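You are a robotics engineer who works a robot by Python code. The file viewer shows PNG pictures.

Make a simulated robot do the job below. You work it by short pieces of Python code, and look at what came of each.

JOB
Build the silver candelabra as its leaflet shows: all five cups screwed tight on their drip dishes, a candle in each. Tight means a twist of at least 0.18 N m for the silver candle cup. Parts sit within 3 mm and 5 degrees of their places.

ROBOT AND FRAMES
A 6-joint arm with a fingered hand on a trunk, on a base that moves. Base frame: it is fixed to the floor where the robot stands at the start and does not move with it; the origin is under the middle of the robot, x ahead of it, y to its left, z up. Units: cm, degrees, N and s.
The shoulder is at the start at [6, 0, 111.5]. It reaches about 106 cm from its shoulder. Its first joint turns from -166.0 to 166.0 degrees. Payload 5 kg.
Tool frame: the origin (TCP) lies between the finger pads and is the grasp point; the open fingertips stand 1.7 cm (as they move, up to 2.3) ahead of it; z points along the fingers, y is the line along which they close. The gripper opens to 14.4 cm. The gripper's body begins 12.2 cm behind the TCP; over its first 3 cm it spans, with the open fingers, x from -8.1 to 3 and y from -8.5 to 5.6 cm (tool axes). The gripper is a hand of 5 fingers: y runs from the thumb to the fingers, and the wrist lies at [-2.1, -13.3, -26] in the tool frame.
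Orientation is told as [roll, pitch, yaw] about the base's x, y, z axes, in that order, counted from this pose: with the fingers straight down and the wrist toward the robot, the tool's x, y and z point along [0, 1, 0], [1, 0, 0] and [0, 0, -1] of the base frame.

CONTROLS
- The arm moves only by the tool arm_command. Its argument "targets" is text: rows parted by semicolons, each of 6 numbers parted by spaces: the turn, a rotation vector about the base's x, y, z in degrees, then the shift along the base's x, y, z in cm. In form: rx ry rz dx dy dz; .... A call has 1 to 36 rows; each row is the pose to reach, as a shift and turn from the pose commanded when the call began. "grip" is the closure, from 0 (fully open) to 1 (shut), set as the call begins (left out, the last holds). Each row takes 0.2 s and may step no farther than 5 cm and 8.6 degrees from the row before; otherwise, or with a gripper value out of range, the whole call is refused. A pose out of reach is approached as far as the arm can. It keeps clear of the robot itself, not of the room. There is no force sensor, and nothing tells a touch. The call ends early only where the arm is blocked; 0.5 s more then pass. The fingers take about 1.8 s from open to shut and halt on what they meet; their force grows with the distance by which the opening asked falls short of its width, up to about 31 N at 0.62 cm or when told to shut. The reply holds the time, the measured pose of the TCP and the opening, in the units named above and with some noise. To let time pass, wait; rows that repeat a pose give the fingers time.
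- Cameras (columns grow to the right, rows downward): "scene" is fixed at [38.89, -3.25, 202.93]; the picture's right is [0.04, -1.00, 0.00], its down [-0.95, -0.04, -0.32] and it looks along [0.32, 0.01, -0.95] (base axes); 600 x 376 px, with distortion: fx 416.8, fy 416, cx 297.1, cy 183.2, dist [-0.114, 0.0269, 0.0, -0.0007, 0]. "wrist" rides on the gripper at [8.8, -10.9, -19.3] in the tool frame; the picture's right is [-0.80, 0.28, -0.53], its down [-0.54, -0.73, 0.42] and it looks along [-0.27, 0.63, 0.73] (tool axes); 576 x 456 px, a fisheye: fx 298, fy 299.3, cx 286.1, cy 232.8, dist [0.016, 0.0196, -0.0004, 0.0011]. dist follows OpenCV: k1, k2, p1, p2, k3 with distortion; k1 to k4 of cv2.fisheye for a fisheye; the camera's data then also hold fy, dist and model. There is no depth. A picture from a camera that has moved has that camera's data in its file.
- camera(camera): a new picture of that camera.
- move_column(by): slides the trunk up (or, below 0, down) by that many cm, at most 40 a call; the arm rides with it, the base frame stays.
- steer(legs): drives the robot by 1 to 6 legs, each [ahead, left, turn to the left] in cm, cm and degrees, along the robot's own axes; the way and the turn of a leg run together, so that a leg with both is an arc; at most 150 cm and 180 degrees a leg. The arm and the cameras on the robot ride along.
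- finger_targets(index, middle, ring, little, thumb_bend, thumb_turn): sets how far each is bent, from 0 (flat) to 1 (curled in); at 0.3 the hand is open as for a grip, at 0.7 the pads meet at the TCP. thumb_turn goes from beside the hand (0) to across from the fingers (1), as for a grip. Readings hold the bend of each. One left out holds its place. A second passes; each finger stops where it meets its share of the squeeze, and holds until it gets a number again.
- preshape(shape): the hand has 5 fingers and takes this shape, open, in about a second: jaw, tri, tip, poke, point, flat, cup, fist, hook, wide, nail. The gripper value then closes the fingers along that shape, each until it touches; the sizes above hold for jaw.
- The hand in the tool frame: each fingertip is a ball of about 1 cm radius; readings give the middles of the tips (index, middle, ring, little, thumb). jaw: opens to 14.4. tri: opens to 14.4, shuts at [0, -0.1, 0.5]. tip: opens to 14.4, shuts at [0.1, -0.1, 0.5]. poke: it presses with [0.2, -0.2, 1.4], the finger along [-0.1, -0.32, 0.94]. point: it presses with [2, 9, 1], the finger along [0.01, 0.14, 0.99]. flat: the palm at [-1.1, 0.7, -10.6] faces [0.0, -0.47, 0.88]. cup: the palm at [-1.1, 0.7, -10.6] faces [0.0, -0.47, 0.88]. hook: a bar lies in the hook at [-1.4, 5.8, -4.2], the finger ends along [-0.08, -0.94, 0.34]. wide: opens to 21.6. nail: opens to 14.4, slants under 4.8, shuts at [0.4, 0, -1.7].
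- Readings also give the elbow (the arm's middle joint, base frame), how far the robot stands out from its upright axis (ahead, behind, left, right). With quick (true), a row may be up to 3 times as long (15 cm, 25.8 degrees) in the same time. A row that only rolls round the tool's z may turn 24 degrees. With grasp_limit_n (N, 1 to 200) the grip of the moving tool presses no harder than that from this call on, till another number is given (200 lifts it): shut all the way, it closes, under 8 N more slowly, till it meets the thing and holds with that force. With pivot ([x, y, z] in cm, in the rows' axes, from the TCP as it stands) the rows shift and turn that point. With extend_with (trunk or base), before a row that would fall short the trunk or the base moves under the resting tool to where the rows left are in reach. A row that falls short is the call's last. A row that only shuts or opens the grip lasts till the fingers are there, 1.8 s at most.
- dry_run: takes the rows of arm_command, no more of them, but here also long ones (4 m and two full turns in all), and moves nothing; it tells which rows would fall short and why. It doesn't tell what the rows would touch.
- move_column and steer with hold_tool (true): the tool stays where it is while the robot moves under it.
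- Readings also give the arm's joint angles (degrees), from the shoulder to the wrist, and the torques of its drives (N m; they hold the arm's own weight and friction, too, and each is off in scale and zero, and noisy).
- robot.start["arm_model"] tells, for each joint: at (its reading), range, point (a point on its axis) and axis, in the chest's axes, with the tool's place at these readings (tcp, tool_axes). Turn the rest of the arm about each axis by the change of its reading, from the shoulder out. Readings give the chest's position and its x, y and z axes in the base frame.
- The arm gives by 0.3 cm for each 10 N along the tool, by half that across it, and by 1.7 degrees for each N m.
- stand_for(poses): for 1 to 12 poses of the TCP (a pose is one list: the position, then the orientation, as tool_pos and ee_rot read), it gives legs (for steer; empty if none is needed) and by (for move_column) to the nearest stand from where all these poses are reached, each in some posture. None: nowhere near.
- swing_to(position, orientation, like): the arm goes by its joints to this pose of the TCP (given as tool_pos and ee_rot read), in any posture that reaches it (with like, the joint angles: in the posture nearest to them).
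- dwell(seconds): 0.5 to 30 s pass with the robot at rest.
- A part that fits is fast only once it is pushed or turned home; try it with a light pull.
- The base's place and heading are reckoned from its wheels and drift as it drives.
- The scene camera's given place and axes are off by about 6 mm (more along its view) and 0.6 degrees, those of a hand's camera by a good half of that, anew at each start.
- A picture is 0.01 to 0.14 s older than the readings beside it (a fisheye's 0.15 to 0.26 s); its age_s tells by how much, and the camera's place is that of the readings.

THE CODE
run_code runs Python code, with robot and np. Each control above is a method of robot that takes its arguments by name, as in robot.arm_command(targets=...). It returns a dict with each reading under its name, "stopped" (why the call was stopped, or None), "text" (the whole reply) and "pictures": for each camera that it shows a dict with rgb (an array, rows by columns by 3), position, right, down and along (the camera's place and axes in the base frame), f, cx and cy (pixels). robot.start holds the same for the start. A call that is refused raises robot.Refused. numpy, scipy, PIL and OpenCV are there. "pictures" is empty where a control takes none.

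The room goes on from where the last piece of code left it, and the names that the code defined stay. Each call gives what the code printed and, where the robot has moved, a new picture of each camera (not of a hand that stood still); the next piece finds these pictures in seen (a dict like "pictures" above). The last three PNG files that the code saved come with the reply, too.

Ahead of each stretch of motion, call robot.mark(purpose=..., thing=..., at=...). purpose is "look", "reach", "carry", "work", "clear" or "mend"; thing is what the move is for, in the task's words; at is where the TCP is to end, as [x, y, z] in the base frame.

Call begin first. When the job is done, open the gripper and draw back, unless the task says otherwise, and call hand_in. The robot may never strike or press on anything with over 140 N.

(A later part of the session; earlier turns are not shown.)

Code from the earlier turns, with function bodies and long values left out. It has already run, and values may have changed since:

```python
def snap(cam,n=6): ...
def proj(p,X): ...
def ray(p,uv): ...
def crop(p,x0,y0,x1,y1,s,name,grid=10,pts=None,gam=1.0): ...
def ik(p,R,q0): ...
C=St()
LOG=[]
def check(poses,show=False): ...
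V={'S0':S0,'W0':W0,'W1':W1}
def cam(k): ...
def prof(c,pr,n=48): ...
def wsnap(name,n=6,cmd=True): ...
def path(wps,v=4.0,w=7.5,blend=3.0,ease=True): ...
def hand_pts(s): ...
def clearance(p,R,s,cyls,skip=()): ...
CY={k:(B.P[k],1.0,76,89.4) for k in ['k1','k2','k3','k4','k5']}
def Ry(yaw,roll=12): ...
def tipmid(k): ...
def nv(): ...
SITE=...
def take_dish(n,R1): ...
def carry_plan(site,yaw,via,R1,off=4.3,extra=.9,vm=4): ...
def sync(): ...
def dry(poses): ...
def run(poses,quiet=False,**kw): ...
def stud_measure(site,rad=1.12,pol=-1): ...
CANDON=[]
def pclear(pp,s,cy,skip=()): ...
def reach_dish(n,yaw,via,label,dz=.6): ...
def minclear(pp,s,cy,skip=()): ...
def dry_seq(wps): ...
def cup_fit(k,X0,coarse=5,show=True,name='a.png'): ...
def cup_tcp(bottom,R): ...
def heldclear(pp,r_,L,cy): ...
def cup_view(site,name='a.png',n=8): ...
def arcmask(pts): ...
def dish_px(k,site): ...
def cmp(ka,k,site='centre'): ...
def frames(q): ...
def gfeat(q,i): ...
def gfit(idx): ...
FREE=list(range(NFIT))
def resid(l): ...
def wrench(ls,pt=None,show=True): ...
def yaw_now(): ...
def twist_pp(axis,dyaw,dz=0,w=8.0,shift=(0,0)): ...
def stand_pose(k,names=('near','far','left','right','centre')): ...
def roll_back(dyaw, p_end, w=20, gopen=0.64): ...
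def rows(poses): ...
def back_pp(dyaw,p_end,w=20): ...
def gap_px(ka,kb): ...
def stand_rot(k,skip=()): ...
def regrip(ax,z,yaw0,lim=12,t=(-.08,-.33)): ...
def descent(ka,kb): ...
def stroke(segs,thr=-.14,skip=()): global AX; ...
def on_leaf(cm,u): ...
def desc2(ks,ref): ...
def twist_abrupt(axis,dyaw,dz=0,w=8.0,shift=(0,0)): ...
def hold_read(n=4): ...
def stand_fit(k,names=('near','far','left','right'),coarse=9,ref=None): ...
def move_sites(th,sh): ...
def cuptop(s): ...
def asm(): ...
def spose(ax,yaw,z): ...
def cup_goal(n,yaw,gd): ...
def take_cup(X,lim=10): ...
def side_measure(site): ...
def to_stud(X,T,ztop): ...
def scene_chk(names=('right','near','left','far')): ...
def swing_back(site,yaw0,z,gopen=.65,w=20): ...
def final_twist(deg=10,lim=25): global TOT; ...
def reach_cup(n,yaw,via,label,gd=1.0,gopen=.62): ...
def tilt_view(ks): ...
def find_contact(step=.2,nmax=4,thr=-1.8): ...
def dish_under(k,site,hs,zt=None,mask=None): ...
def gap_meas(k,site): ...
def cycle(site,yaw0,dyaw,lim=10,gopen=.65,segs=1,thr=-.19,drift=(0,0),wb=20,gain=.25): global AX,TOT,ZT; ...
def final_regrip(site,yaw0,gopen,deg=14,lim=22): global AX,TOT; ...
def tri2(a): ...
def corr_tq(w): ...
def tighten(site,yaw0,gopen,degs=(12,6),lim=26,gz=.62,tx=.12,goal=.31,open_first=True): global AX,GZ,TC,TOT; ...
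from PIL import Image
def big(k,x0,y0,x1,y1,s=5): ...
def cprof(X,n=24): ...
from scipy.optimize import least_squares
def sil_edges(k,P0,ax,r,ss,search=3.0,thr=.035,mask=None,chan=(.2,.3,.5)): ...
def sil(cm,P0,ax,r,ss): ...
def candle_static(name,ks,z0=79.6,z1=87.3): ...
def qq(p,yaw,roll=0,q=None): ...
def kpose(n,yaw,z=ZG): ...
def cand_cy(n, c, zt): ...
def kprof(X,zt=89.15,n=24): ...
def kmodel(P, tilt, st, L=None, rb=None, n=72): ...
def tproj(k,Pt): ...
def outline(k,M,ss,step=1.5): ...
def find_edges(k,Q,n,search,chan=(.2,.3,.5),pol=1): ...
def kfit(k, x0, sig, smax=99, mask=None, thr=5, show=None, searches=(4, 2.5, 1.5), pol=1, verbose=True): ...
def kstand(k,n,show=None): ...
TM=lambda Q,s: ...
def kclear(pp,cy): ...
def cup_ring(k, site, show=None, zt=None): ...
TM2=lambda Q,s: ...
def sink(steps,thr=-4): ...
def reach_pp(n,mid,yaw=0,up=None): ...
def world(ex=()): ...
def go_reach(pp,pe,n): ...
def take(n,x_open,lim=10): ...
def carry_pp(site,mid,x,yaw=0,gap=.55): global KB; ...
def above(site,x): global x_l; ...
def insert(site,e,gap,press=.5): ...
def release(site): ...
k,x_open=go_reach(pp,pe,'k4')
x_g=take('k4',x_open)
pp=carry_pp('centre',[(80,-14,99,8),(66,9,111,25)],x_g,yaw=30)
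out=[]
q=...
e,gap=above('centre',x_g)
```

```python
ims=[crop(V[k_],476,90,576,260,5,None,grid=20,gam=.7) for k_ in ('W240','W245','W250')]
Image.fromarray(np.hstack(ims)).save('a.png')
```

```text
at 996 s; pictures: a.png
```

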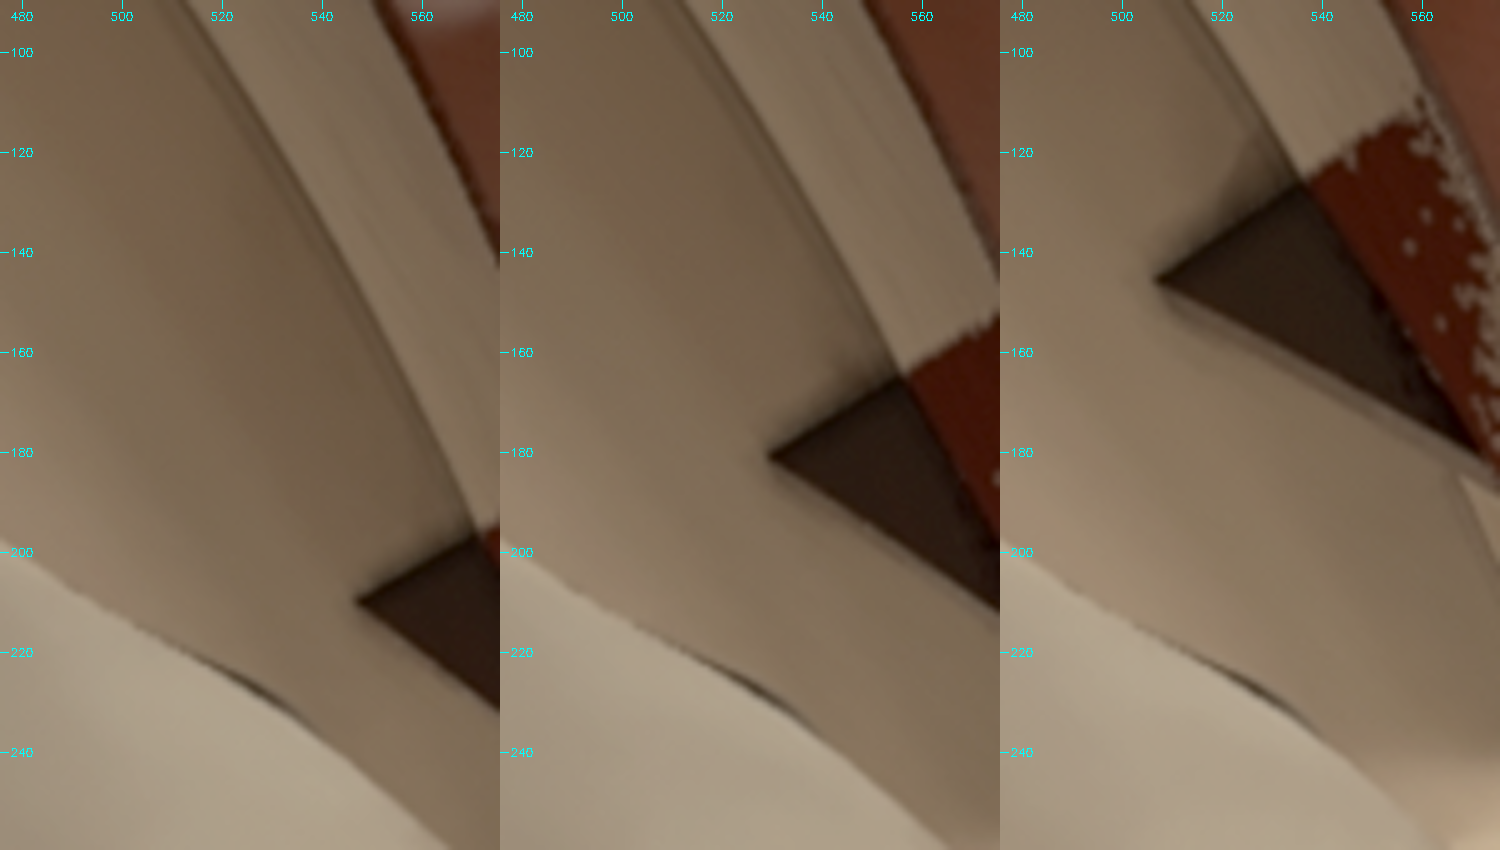

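```python
print(tri2([(cam('W240'),np.array([547,210.])),(cam('W245'),np.array([529.2,180.7])),(cam('W250'),np.array([507,145.2]))]))
print(tri2([(cam('W240'),np.array([571.2,196.3])),(cam('W245'),np.array([556,164.5])),(cam('W250'),np.array([536,125.5]))]))
print(tri2([(cam('W245'),np.array([575,153.])),(cam('W250'),np.array([558,112.]))]))
Image.fromarray(crop(V['W250'],400,0,576,260,5,None,grid=20,gam=.7)).save('a.png')
```

```text
(array([120.09914912, -45.22162841, 102.98466148]), [array([-0.1, -0.3]), array([0.8, 0.1]), array([-0.8,  0.2])])
(array([120.19117022, -45.28810363, 107.90525487]), [array([ 0. , -0.2]), array([0.6, 0.1]), array([-0.7,  0.2])])
(array([121.25102331, -46.26461328, 111.56932315]), [array([ 0.9, -0.4]), array([-1. ,  0.5])])
at 996 s; pictures: a.png
```

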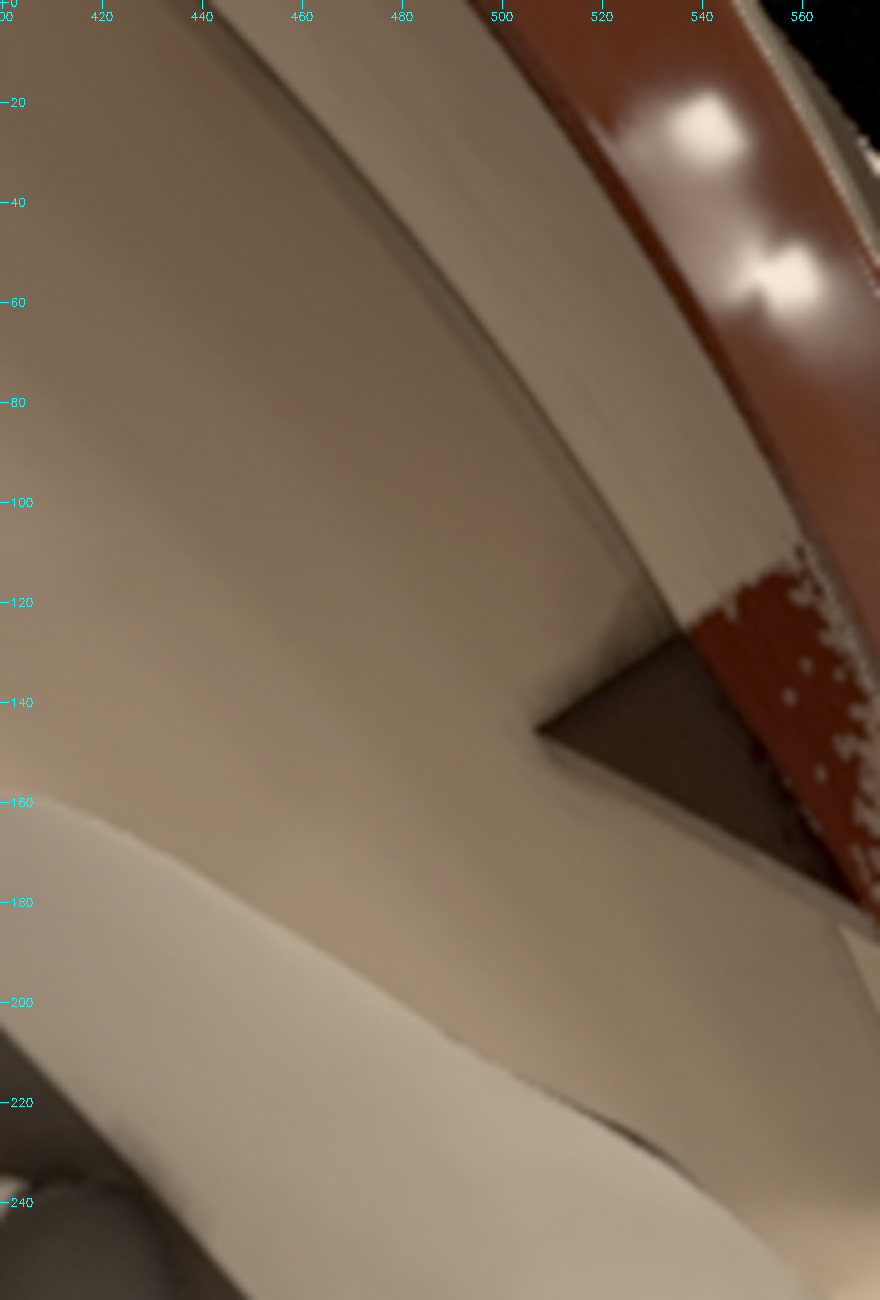

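```python
P0=np.array([120.1,-45.22,103]); nrm=np.array([-.122,.992,0])*-1; nrm=np.array([-.122,.992,0])
def onplane(k_,u):
    c=cam(k_); d=ray(c,np.array(u,float))[0]; return c['position']+d*((P0-c['position'])@nrm)/(d@nrm)
print(onplane('W250',(540,164.5)).round(1),onplane('W250',(575,183)).round(1),onplane('W245',(575,211.5)).round(1),onplane('W240',(575,231.5)).round(1))
for i,x_ in enumerate(np.arange(96,112,1.5)): CY['br%d'%i]=(np.array([x_,-45.22-.123*(120.1-x_)-1,0]),1.0,103,112)
CY['j3']=(np.array([106,-34.5,0]),2.5,75,82)
up=[(C.p+[0,0,.4]+[.15,-.26,1.6],C.R),(C.p+[0,0,.4]+[1.25,-2.2,3.8],C.R)]
pp,pe=reach_pp('k5',[(69,8,110,20),(86,-22,93,0)],up=up)
print(len(pp),check(pp,True),dry(pp)); m=minclear(pp,3.3,world(('k5',))); print(m)
print(clearance(pe+[0,0,2.8],Ry(0,0),3.3,{k:v for k,v in CY.items() if k.startswith('br')}),min(clearance(p,R,3.3,{k:v for k,v in CY.items() if k.startswith('br')})[0] for p,R in pp))
Pp,Rr,I=hand_pts(3.3); W=pe+[0,0,2.8]+Pp@Ry(0,0).T; print('hand min y',(W[:,1]-Rr).min())
```

```text
[114.  -46.  105.7] [109.1 -46.6 108.2] [111.6 -46.3 106.9] [113.9 -46.  105.9]
check: rows 26 max step 9.2 end [ 27.  53.   0.  46.   6.  57. -52.] min|J6| 43.0 ok
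26 True (True, 'every row is in reach')
[(1.79, 'ledge', 13, 18), (1.98, 'ledge', 13, 19), (2.19, 'ledge', 13, 17), (2.26, 'ledge', 13, 20)]
(np.float64(1.91), 'ledge', 13) 1.79
hand min y -44.75
at 996 s; pictures: scene, wrist
```

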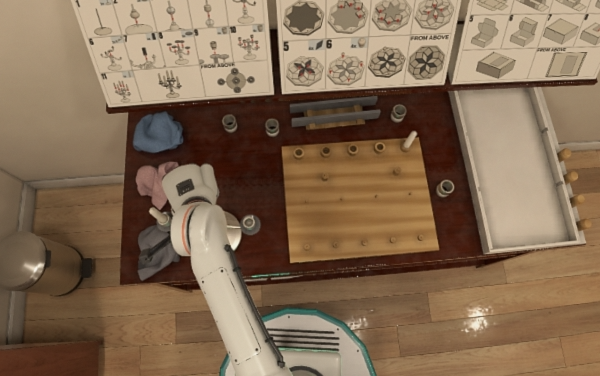

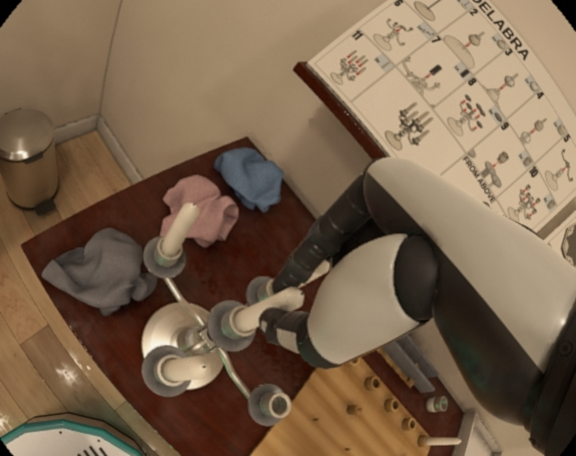

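```python
for i in range(11): CY.pop('br%d'%i,None)
release('centre')
up=[(C.p+[.15,-.26,1.6],C.R),(C.p+[1.25,-2.2,3.8],C.R)]
pp,pe=reach_pp('k5',[(69,8,110,20),(86,-22,93,0)],up=up)
print(len(pp),check(pp,True),dry(pp)); m=minclear(pp,3.3,world(('k_centre','k5'))); print(m)
print([(i,clearance(p,R,3.3,cand_cy('k',SITE['centre'],110.5))[:3:2]) for i,(p,R) in enumerate(pp[:5])])
assert m[0][0]>1.6
k,x_open=go_reach(pp,pe,'k5')
```

```text
open 3.67 [63.17, 22.03, 107.81]
   W254 pinch [-0.07 -0.38] tilt [ 0.35 -0.1 ] st 2.74 L 12.00 rb 1.067 bottom [-0.01 -0.4   9.76] rms 0.24 n 56
   W254 cup px [243.29 320.1 ] [ 1.02  0.21 30.  ] X [63.04 21.74 99.93] tool [-0.07 -0.25  7.81]
check: rows 26 max step 9.0 end [ 27.  53.   0.  46.   6.  57. -52.] min|J6| 43.0 ok
26 True (True, 'every row is in reach')
[(1.8, 'ledge', 13, 18), (1.98, 'ledge', 13, 19), (2.15, 'ledge', 13, 17), (2.27, 'ledge', 13, 20)]
[(0, (np.float64(0.86), 3)), (1, (np.float64(1.5), 10)), (2, (np.float64(3.78), 10)), (3, (np.float64(7.08), 10)), (4, (np.float64(10.67), 10))]
t 1003.7 pos [95.05, -36.69, 86.7] rot [-0.1, 0.3, -0.4] dp [-0.    0.06  0.1 ] dr [-0.1  0.3 -0.4] open 5.01 stop None 
  q [27.3, 52.1, 0.0, 47.9, 6.4, 56.2, -51.8] tq [0.86, -38.91, 0.16, -16.14, 1.12, -1.39, 0.08] chest 97.54
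   W255 pinch [ 0.06 -0.16] tilt [0.09 0.29] st 2.70 L 12.00 rb 1.067 bottom [ 0.08 -0.11  9.8 ] rms 0.19 n 84
  nominal st 2.72
at 1004 s; pictures: scene, wrist, a.png
```

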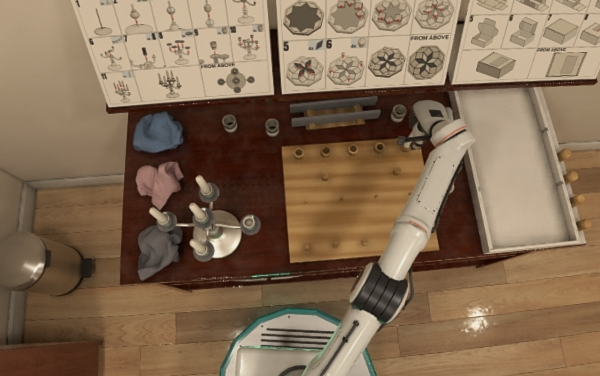

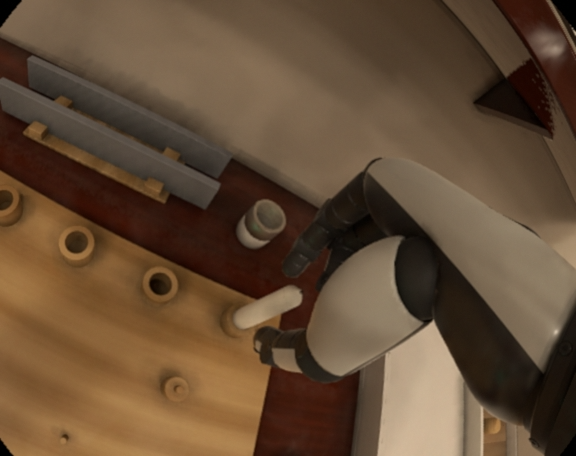

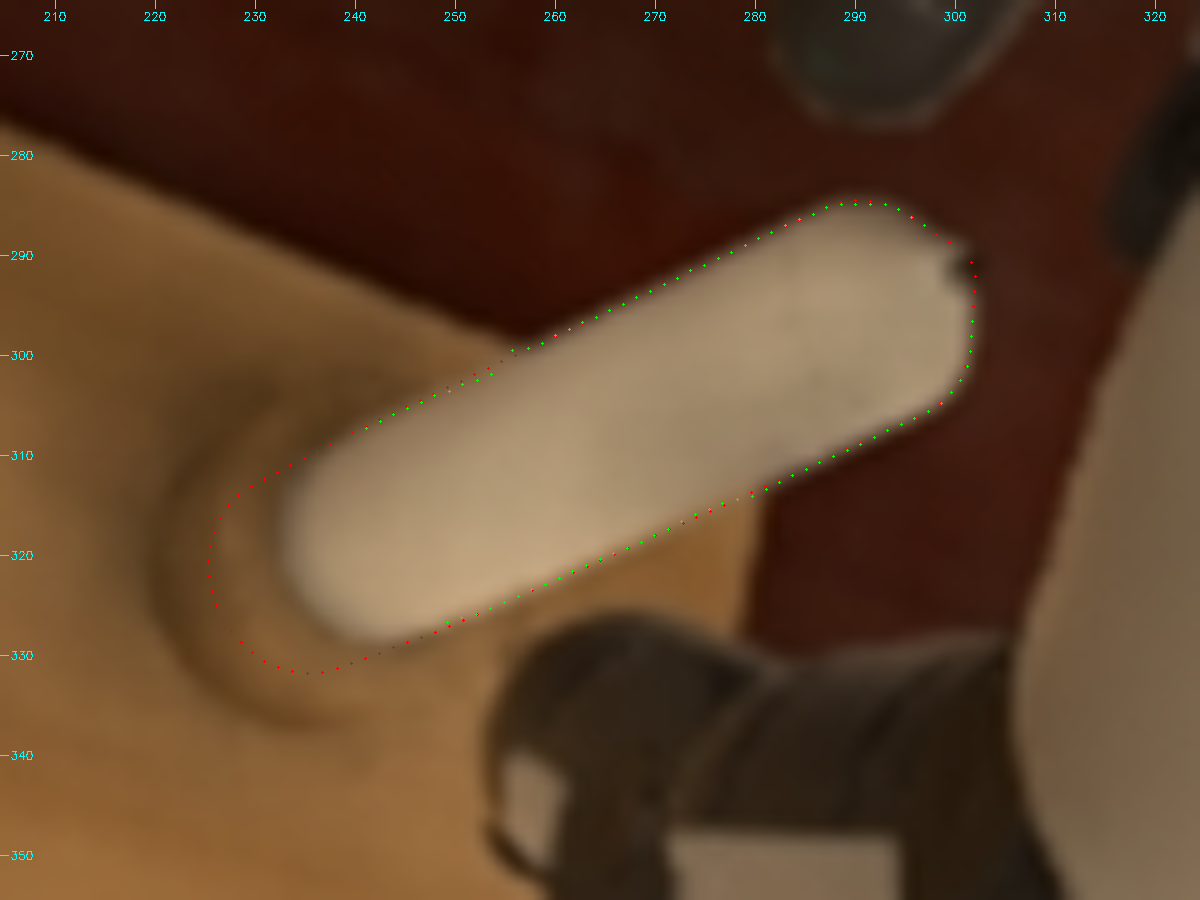

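```python
x_g=take('k5',x_open)
pp=carry_pp('right',[(82,-22,97,0),(68,2,105.3,0)],x_g,yaw=0)
q=C.q
out=[]
for p,R in pp:
    q,e_=ik(p,R,q); out.append(round(q[1]))
print(out); print(minclear(pp[-10:],3.3,world()))
```

```text
t 1006.0 open 1.48 [0.19, 1.45, 0.5] [-0.06, -1.81, 0.36]
  on cup: F [ 0.2  0.3 -0.2] Mz -0.017 +- 0.070 resid [-0.28  0.08  0.21  0.05  0.04  0.03]
   W256 pinch [-0.02 -0.02] tilt [-0.45  0.05] st 2.71 L 12.00 rb 1.067 bottom [-0.09 -0.02  9.79] rms 0.27 n 35
[[0.0, 0.0, 2.8], [-1.0, 0.4, 3.2], [-3.1, 1.6, 4.1], [-5.4, 4.6, 5.5]]
check: rows 24 max step 9.8 end [-24. -16.   0. 114. -34.  57.  17.] min|J6| 46.0 ok
24 True (True, 'every row is in reach')
[(1.91, 'ledge', 13, 2), (2.15, 'ledge', 13, 3), (2.61, 'ledge', 13, 4), (2.68, 'ledge', 13, 5)]
[(0.76, 'h5', 0), (1.86, 'h5', 1), (2.22, 'Sblock', 2), (3.38, 'c_right', 14), (3.57, 'Sblock', 3)] [(0.37, 'c_right', 4), (0.37, 'c_right', 5), (0.4, 'c_right', 3), (0.55, 'c_right', 2), (0.94, 'c_right', 1)]
[53, 53, 53, 50, 44, 36, 30, 24, 18, 13, 8, 4, -1, -4, -8, -11, -13, -15, -16, -16, -16, -16, -16, -16]
[(9.21, 'c_right', 0, 9), (9.22, 'c_right', 0, 8), (9.25, 'c_right', 0, 7), (9.41, 'c_right', 10, 6)]
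at 1006 s; pictures: scene, wrist, a.png
```

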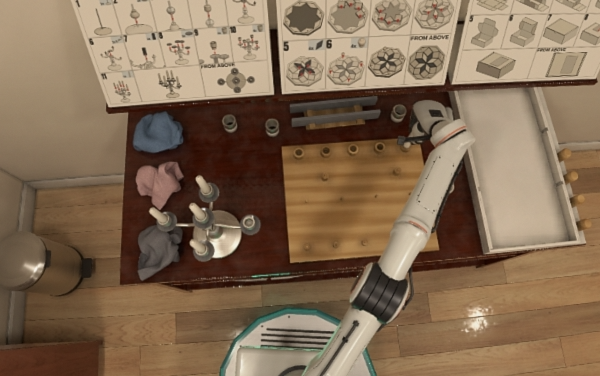

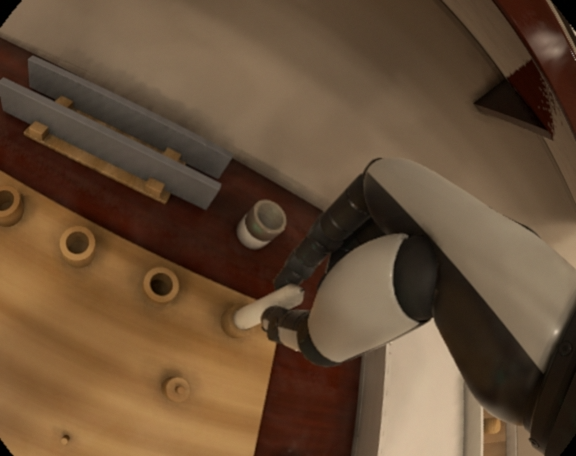

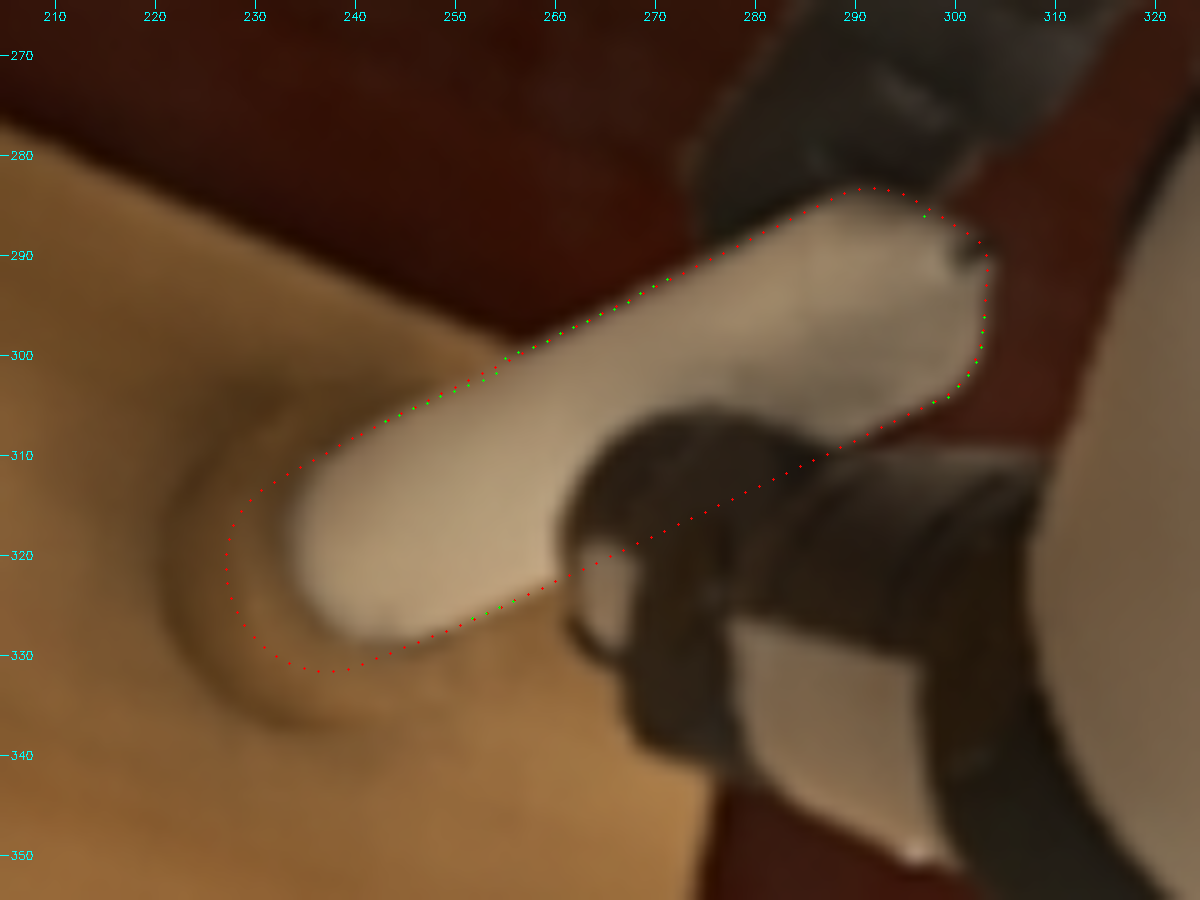

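```python
pp=carry_pp('right',[(83.5,-21,97,0),(68,2,105.3,0)],x_g,yaw=0)
robot.mark(purpose='carry',thing='candle',at=[float(x) for x in pp[-1][0]-[0,0,2.7]])
r=run(pp); FREE.append(len(LOG)-1); w=wrench(LOG[-1:])
e,gap=above('right',x_g)
```

```text
[[0.0, 0.0, 2.8], [-1.0, 0.4, 3.2], [-3.0, 1.7, 4.1], [-5.0, 4.8, 5.5]]
check: rows 24 max step 9.2 end [-24. -16.   0. 114. -34.  57.  17.] min|J6| 46.0 ok
24 True (True, 'every row is in reach')
[(1.91, 'ledge', 13, 2), (2.15, 'ledge', 13, 3), (2.41, 'ledge', 13, 5), (2.56, 'ledge', 13, 4)]
[(0.75, 'h5', 0), (1.83, 'h5', 1), (2.58, 'Sblock', 2), (3.36, 'c_right', 14), (4.02, 'Sblock', 3)] [(0.37, 'c_right', 4), (0.37, 'c_right', 5), (0.4, 'c_right', 3), (0.55, 'c_right', 2), (0.94, 'c_right', 1)]
t 1011.6 pos [63.63, 10.39, 104.87] rot [-0.2, 0.2, -0.3] dp [ 0.14 -0.01  0.13] dr [-0.2  0.2 -0.3] open 1.46 stop None 
  q [-24.1, -16.0, 0.0, 113.8, -34.6, 57.8, 17.1] tq [1.02, -12.22, 0.08, -16.63, -1.01, -2.17, 0.08] chest 97.49
  on cup: F [ 1.1  0.7 -1.3] Mz 0.029 +- 0.065 resid [ 0.16  1.12  0.05  0.14 -0.11  0.01]
   W257 pinch [ 0.01 -0.03] tilt [ 0.16 -0.81] st 2.72 L 12.00 rb 1.067 bottom [ 0.04 -0.16  9.78] rms 0.30 n 63
   W257 cup px [233.68 324.87] [ 1.01  0.13 40.  ] X [63.32 10.16 94.23] tool [-0.18 -0.2  10.59]
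  cup - foot [-0.22 -0.03] gap 0.5
at 1012 s; pictures: scene, wrist, a.png, b.png
```

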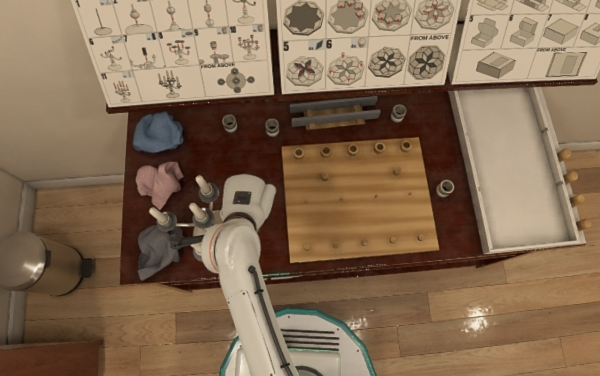

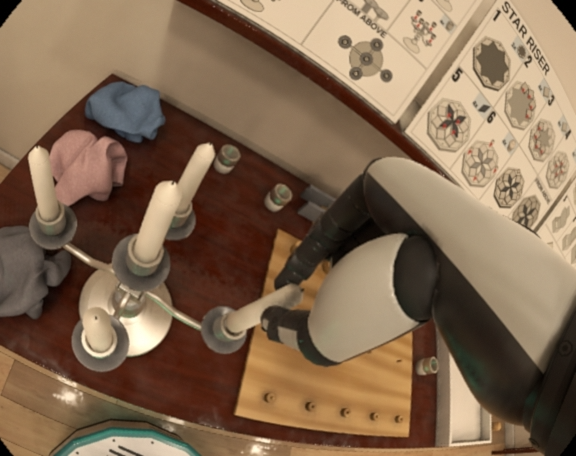

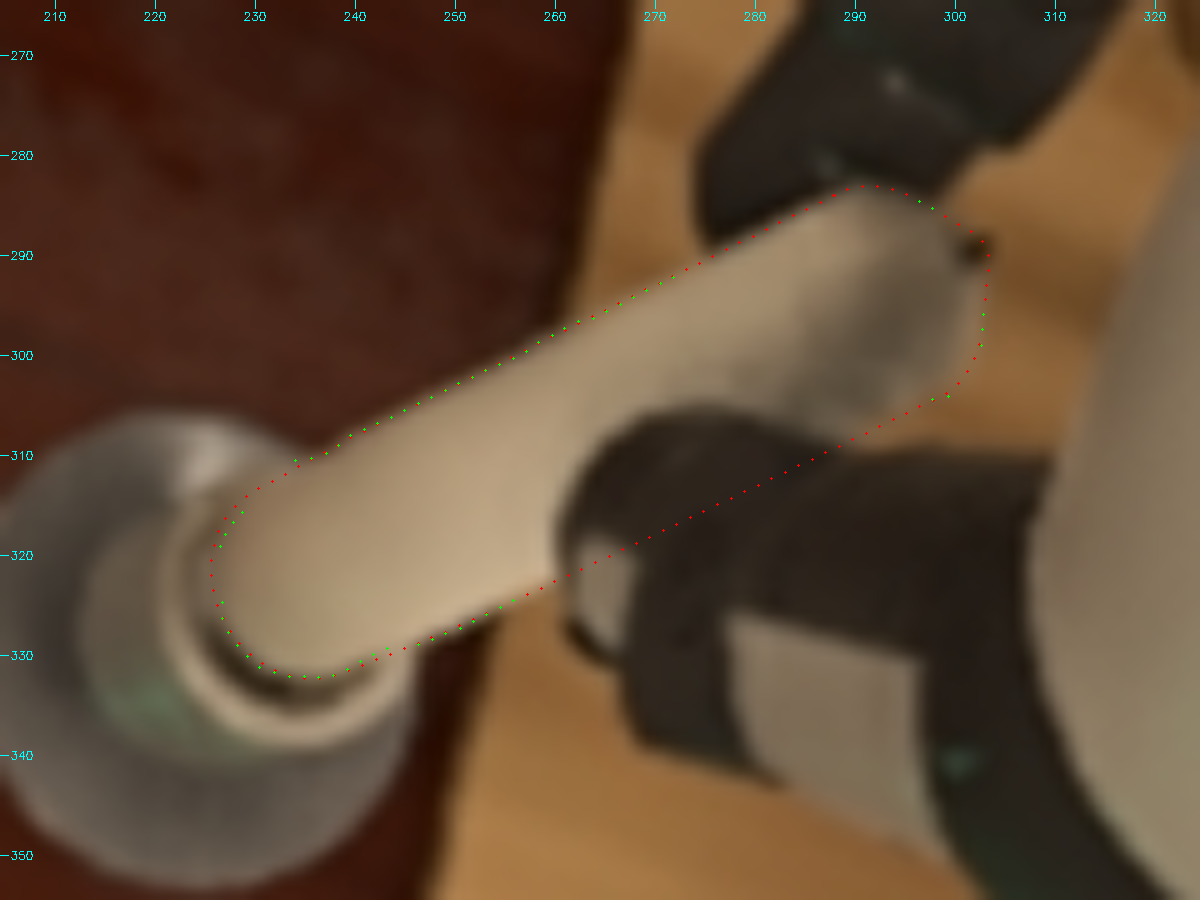

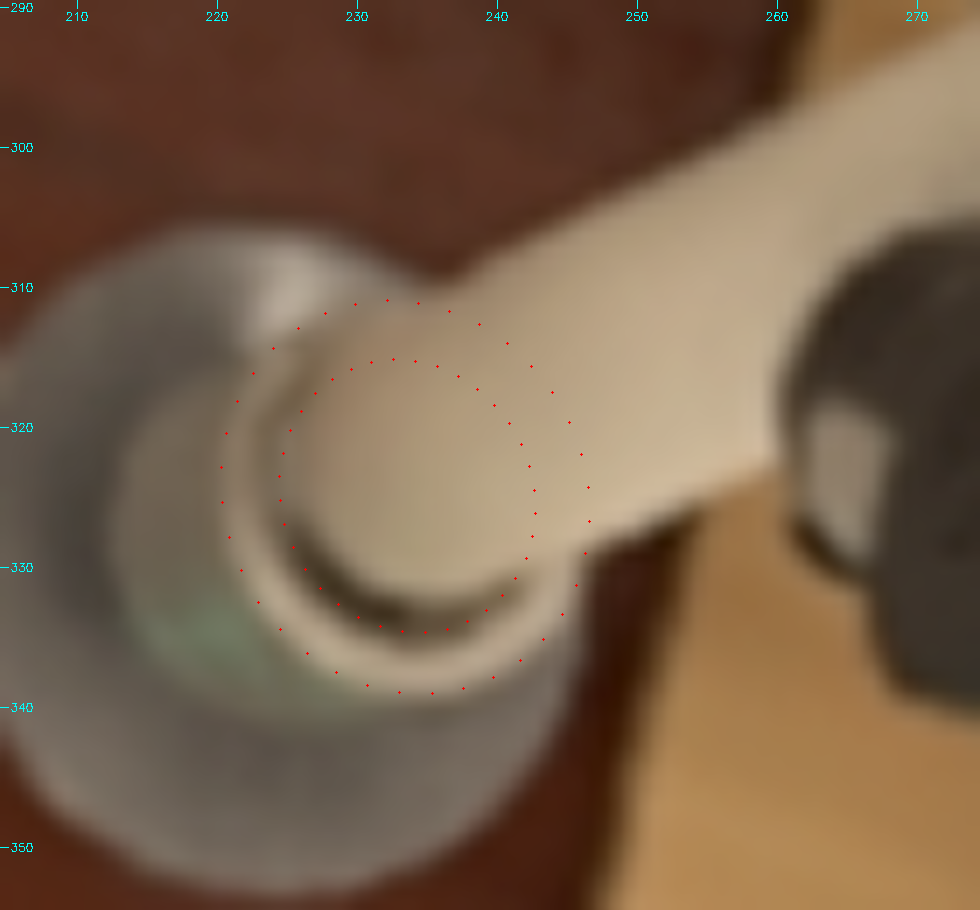

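```python
w=insert('right',e*1.1,gap,press=.5)
```

```text
entered z 103.59 (103.78) F [0.  0.1 0.1]
  seated z 101.58 (102.07) expected contact 102.18 F [ 0.2  0.5 -6.3] t 1014.5
   W258 cup px [238.11 309.56] [ 0.56  0.23 27.  ] X [63.97 11.04 94.23] tool [0.85 0.48 7.82]
   W258 pinch [ 0.03 -0.03] tilt [-0.15 -1.1 ] st 2.77 L 12.00 rb 1.067 bottom [ 0.   -0.21  9.73] rms 0.21 n 20
  tip over cup top 10.09
at 1015 s; pictures: scene, wrist, b.png
```

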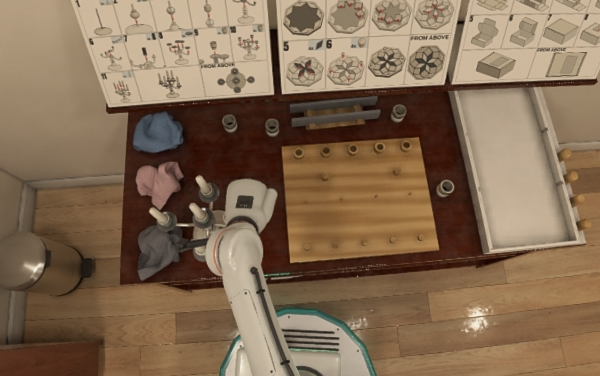

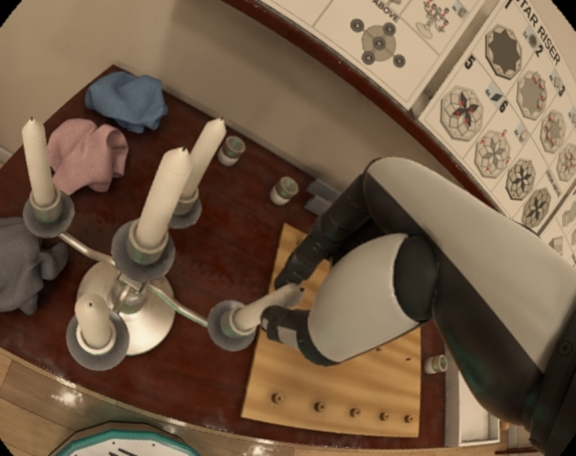

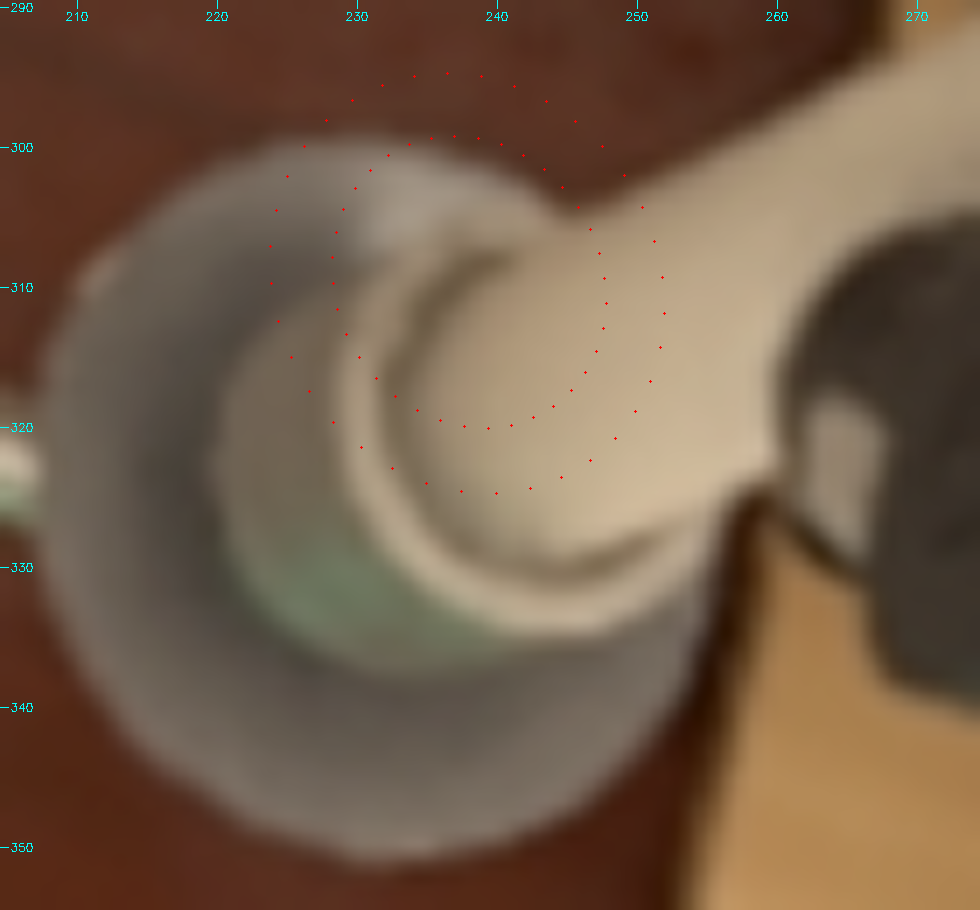

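```python
release('right')
p0=C.p.copy(); pend=np.array([67,-12,101.]); 
pp=path([(p0+[0,-.3,1.6],C.R),(p0+[0,-2.5,3.6],C.R),(p0+[1,-9,3.8],Ry(8,0)),(pend,Ry(35,0))],v=[2,3,4,3.5],blend=2.0)
print(len(pp),check(pp,True),dry(pp)); m=minclear(pp,3.3,world(('k_right',))); print(m)
print([(i,clearance(p,R,3.3,cand_cy('k',SITE['right'],104.8))[:3:2]) for i,(p,R) in enumerate(pp[:6])])
robot.mark(purpose='clear',thing='candle',at=[float(x) for x in pend])
run(pp[:4],quiet=True); r=run(pp[4:],grip=0.0)
print(r['opening'])
```

```text
open 3.7 [63.36, 10.2, 102.14]
   W259 pinch [-0.06 -0.08] tilt [ 0.52 -0.12] st 2.53 L 12.00 rb 1.067 bottom [ 0.03 -0.1   9.97] rms 0.38 n 42
   W259 cup px [236.96 307.82] [ 0.51  0.29 28.  ] X [63.95 11.13 94.23] tool [1.01 0.61 7.9 ]
check: rows 12 max step 17.9 end [ 22.  -4.   0. 108.  17.  69. -90.] min|J6| 54.0 ok
12 True (True, 'every row is in reach')
[(7.35, 'c_right', 0, 0), (9.17, 'c_right', 0, 1), (10.65, 'c_right', 0, 2), (12.11, 'c_right', 0, 3)]
[(0, (np.float64(0.83), 3)), (1, (np.float64(1.87), 10)), (2, (np.float64(3.85), 10)), (3, (np.float64(6.95), 0)), (4, (np.float64(9.61), 0)), (5, (np.float64(12.01), 0))]
t 1019.3 pos [66.99, -12.01, 101.1] rot [0.0, -0.2, 34.6] dp [-0.01 -0.01  0.1 ] dr [ 0.1 -0.2 -0.4] open 13.7 stop None 
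  q [21.6, -4.6, 0.0, 108.5, 17.0, 69.1, -89.5] tq [0.98, -17.46, 0.29, -15.46, 2.02, -0.06, 0.08] chest 97.49
13.7
at 1019 s; pictures: scene, wrist
```

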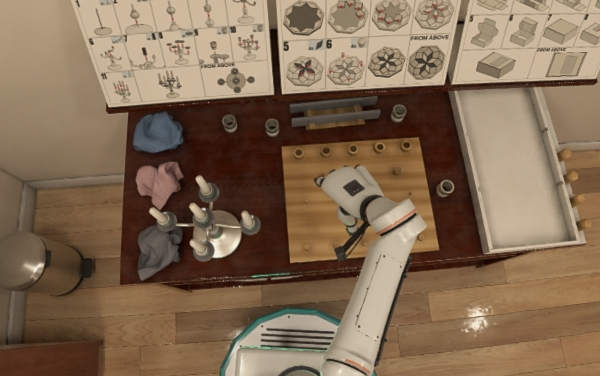

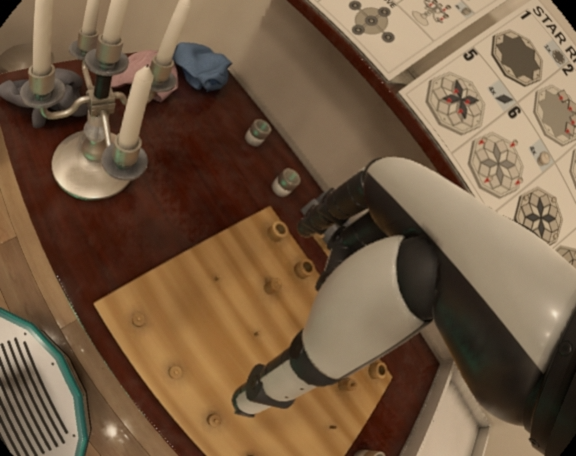

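```python
k=nv(); wsnap(k,10); V['SF']=snap('scene',12)
def kc(site): return np.r_[SITE[site][:2],cuptop(site)[2]+10.1]
pts=np.vstack([proj(cam(k),prof(kc(s),[(.2,0),(.86,-1),(1.55,-10.1)],16)) for s in SITE if s in CANDON])
crop(V[k],0,0,220,210,5,'a.png',grid=0,gam=.8)
cs=cam('SF'); pts2=np.vstack([proj(cs,prof(kc(s),[(.05,0),(1.55,-10.1)],12)) for s in CANDON])
crop(V['SF'],135,160,275,275,9,'b.png',grid=0,pts=pts2,gam=.85)
a=V['S0']['rgb']; b=V['SF']['rgb']; Image.fromarray(np.vstack([a,b])).resize((1200,1504)).save('c.png')
# lean of each candle from its outline in several wrist views
def lean(site,ks):
    c=cuptop(site); ss=np.linspace(1.2,8.6,16); x=np.array([c[0],c[1],0,0.])
    rr=np.minimum(.86+.024*(10.1-ss-1),1.06)
    for it in range(3):
        E=[sil_edges(k_,np.r_[x[:2],c[2]],np.r_[x[2:4],1],rr,ss,search=(4,2.5,1.5)[it],thr=.08) for k_ in ks]
        def f(y):
            o=[]
            for j,(k_,(e,n,ok,st)) in enumerate(zip(ks,E)):
                S,_=sil(cam(k_),np.r_[y[:2],c[2]],np.r_[y[2:4],1],rr,ss); d=((proj(cam(k_),S)-e)*n).sum(1); sg=np.r_[np.ones(16),-np.ones(16)]
                if ok.sum()>3: d=d-.8*sg*np.median((d*sg)[ok]); o.append(d[ok])
            return np.r_[np.concatenate(o),(y[:2]-c[:2])/.2,y[2:]/.2]
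        s=least_squares(f,x,loss='soft_l1',f_scale=.4); x=s.x
    print(site,'lean deg',np.degrees(x[2:]).round(1),'xy off',(x[:2]-c[:2]).round(2),'rms %.2f'%np.sqrt(np.mean(s.fun**2)),[int(e[2].sum()) for e in E])
lean('left',['W257','W248','W253',k]); lean('far',['W257','W248',k]); lean('near',['W257','W253',k]); lean('centre',['W257','W258',k]); lean('right',[k,'SF'])
```

```text
left lean deg [0.3 0. ] xy off [-0.   -0.06] rms 0.31 [20, 22, 22, 7]
far lean deg [ 0.  -0.3] xy off [-0.05 -0.1 ] rms 0.23 [26, 32, 17]
near lean deg [ 0.1 -0.1] xy off [0.11 0.01] rms 0.37 [18, 20, 17]
centre lean deg [0.6 0.1] xy off [ 0.01 -0.07] rms 0.31 [31, 32, 7]
right lean deg [-0.8 -1.8] xy off [-0.17  0.02] rms 0.28 [32, 25]
at 1023 s; pictures: a.png, b.png, c.png
```

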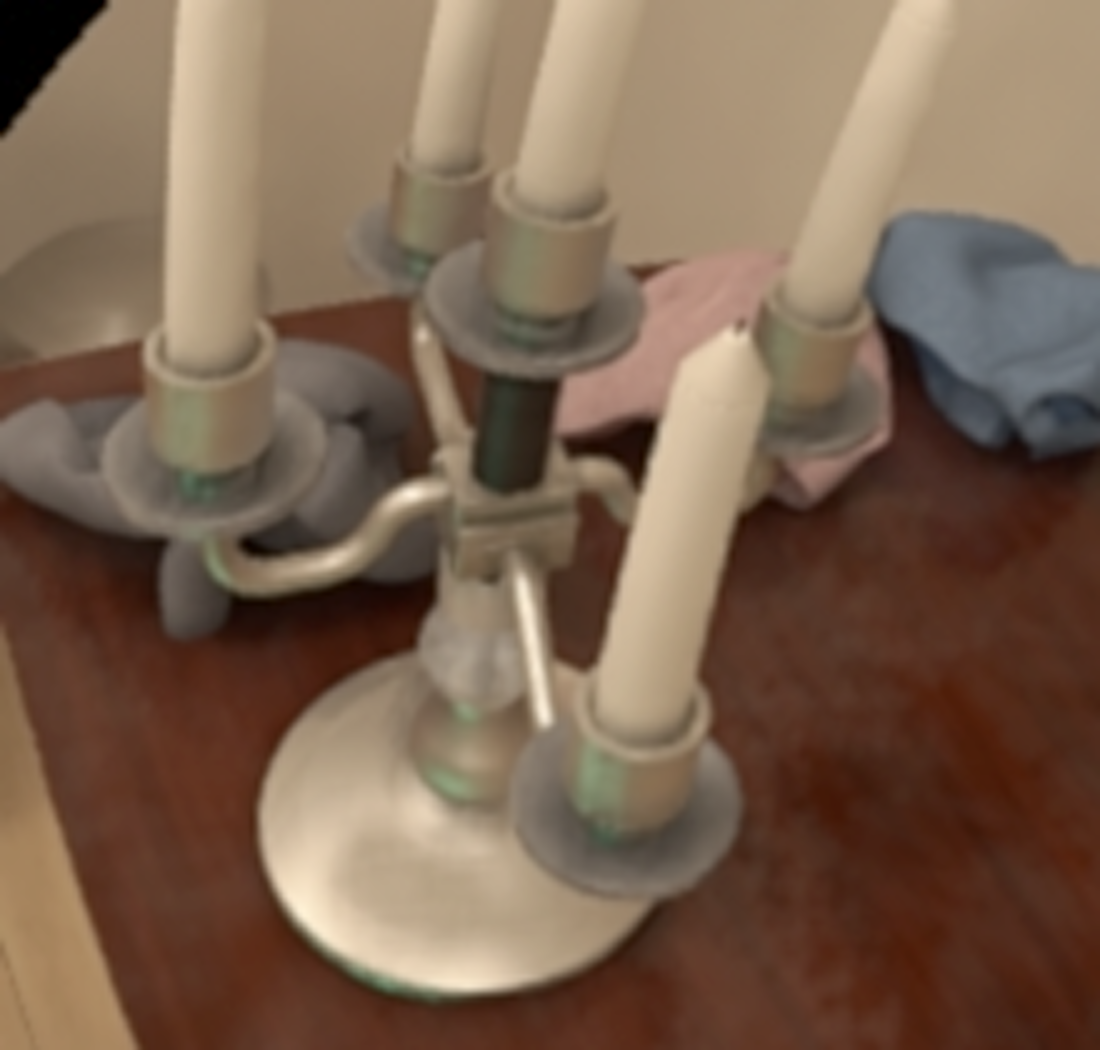

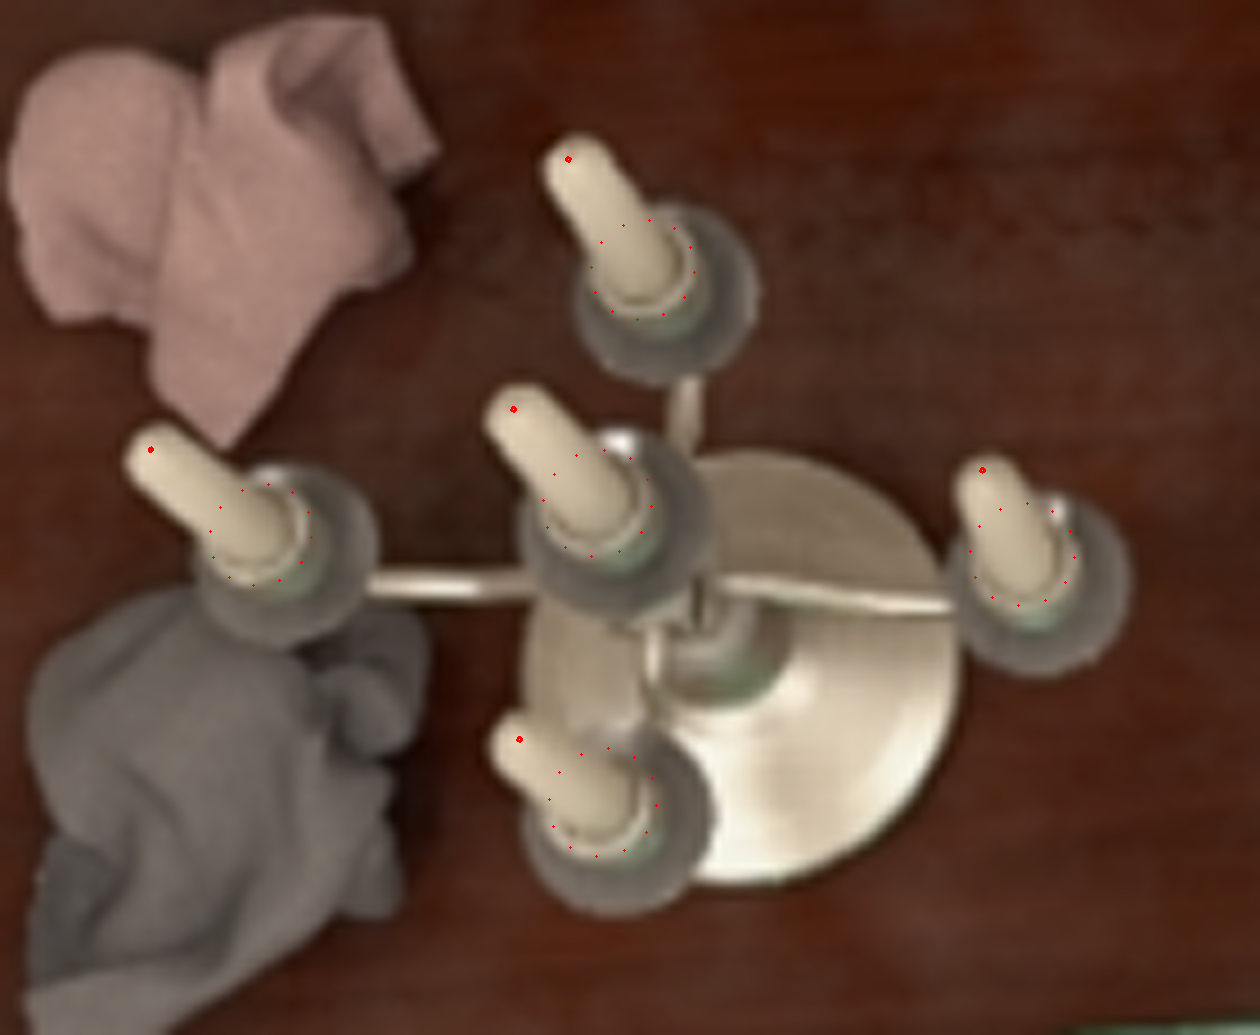

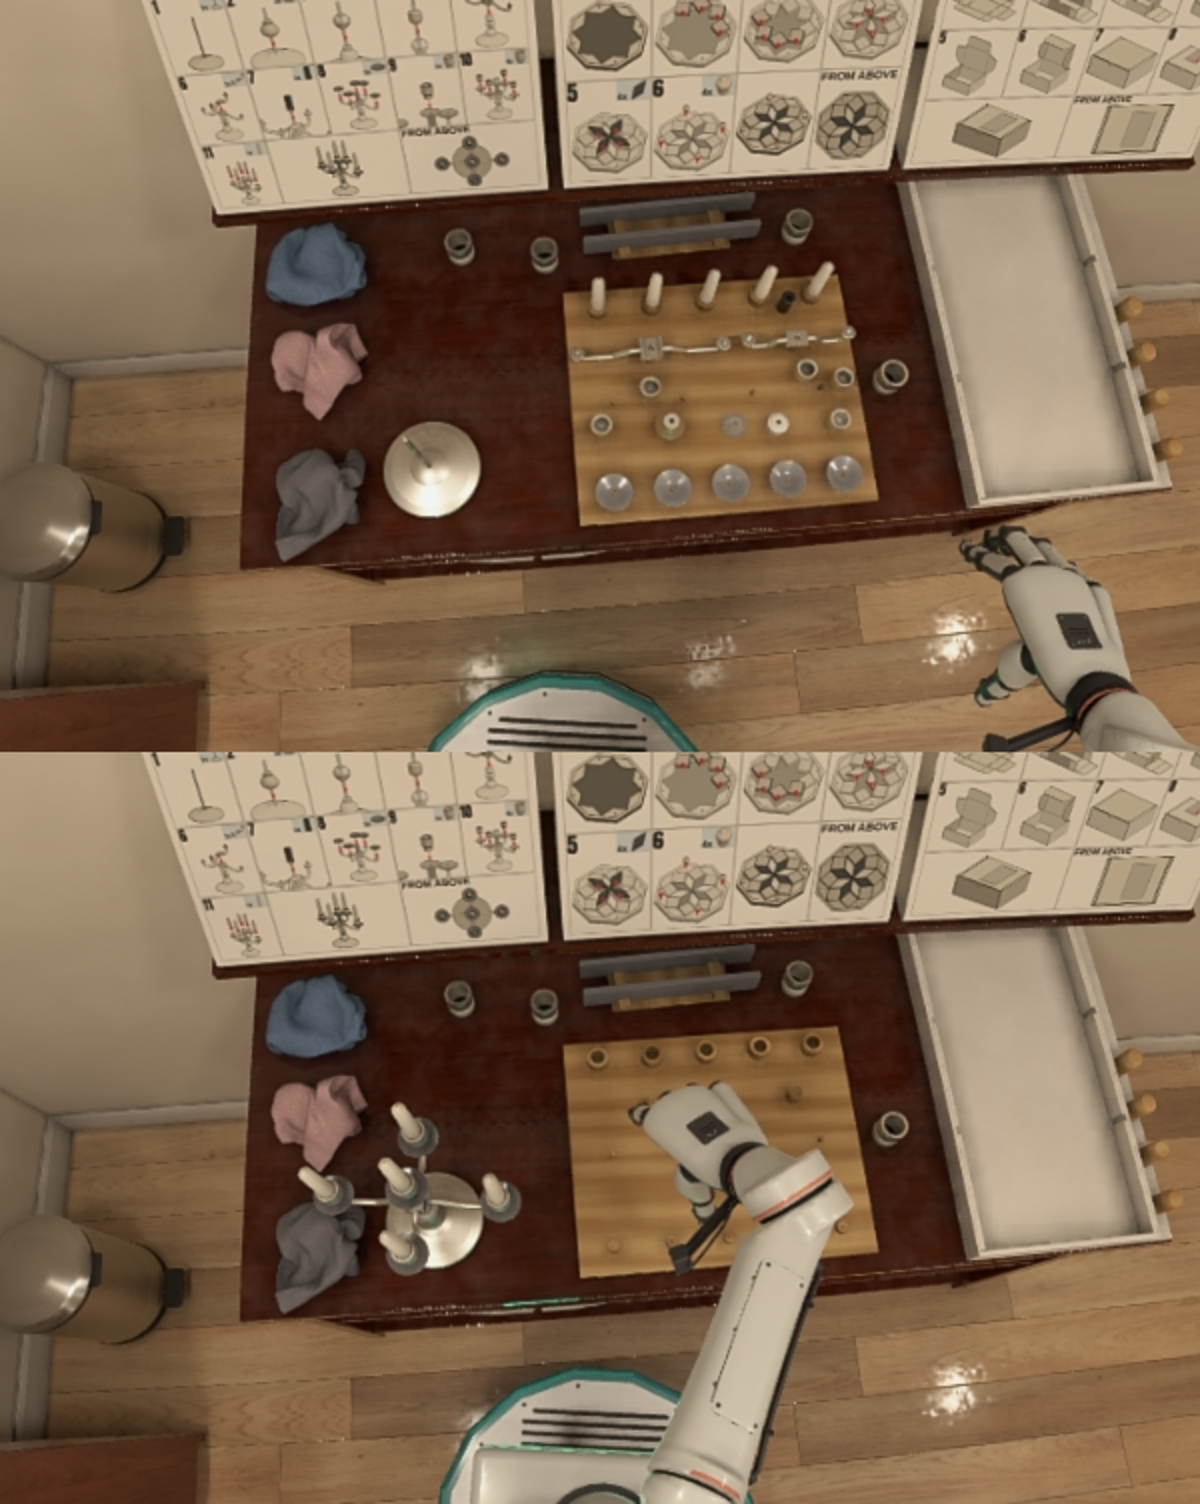

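Request:
hand_in()

```text
Handed in.
```

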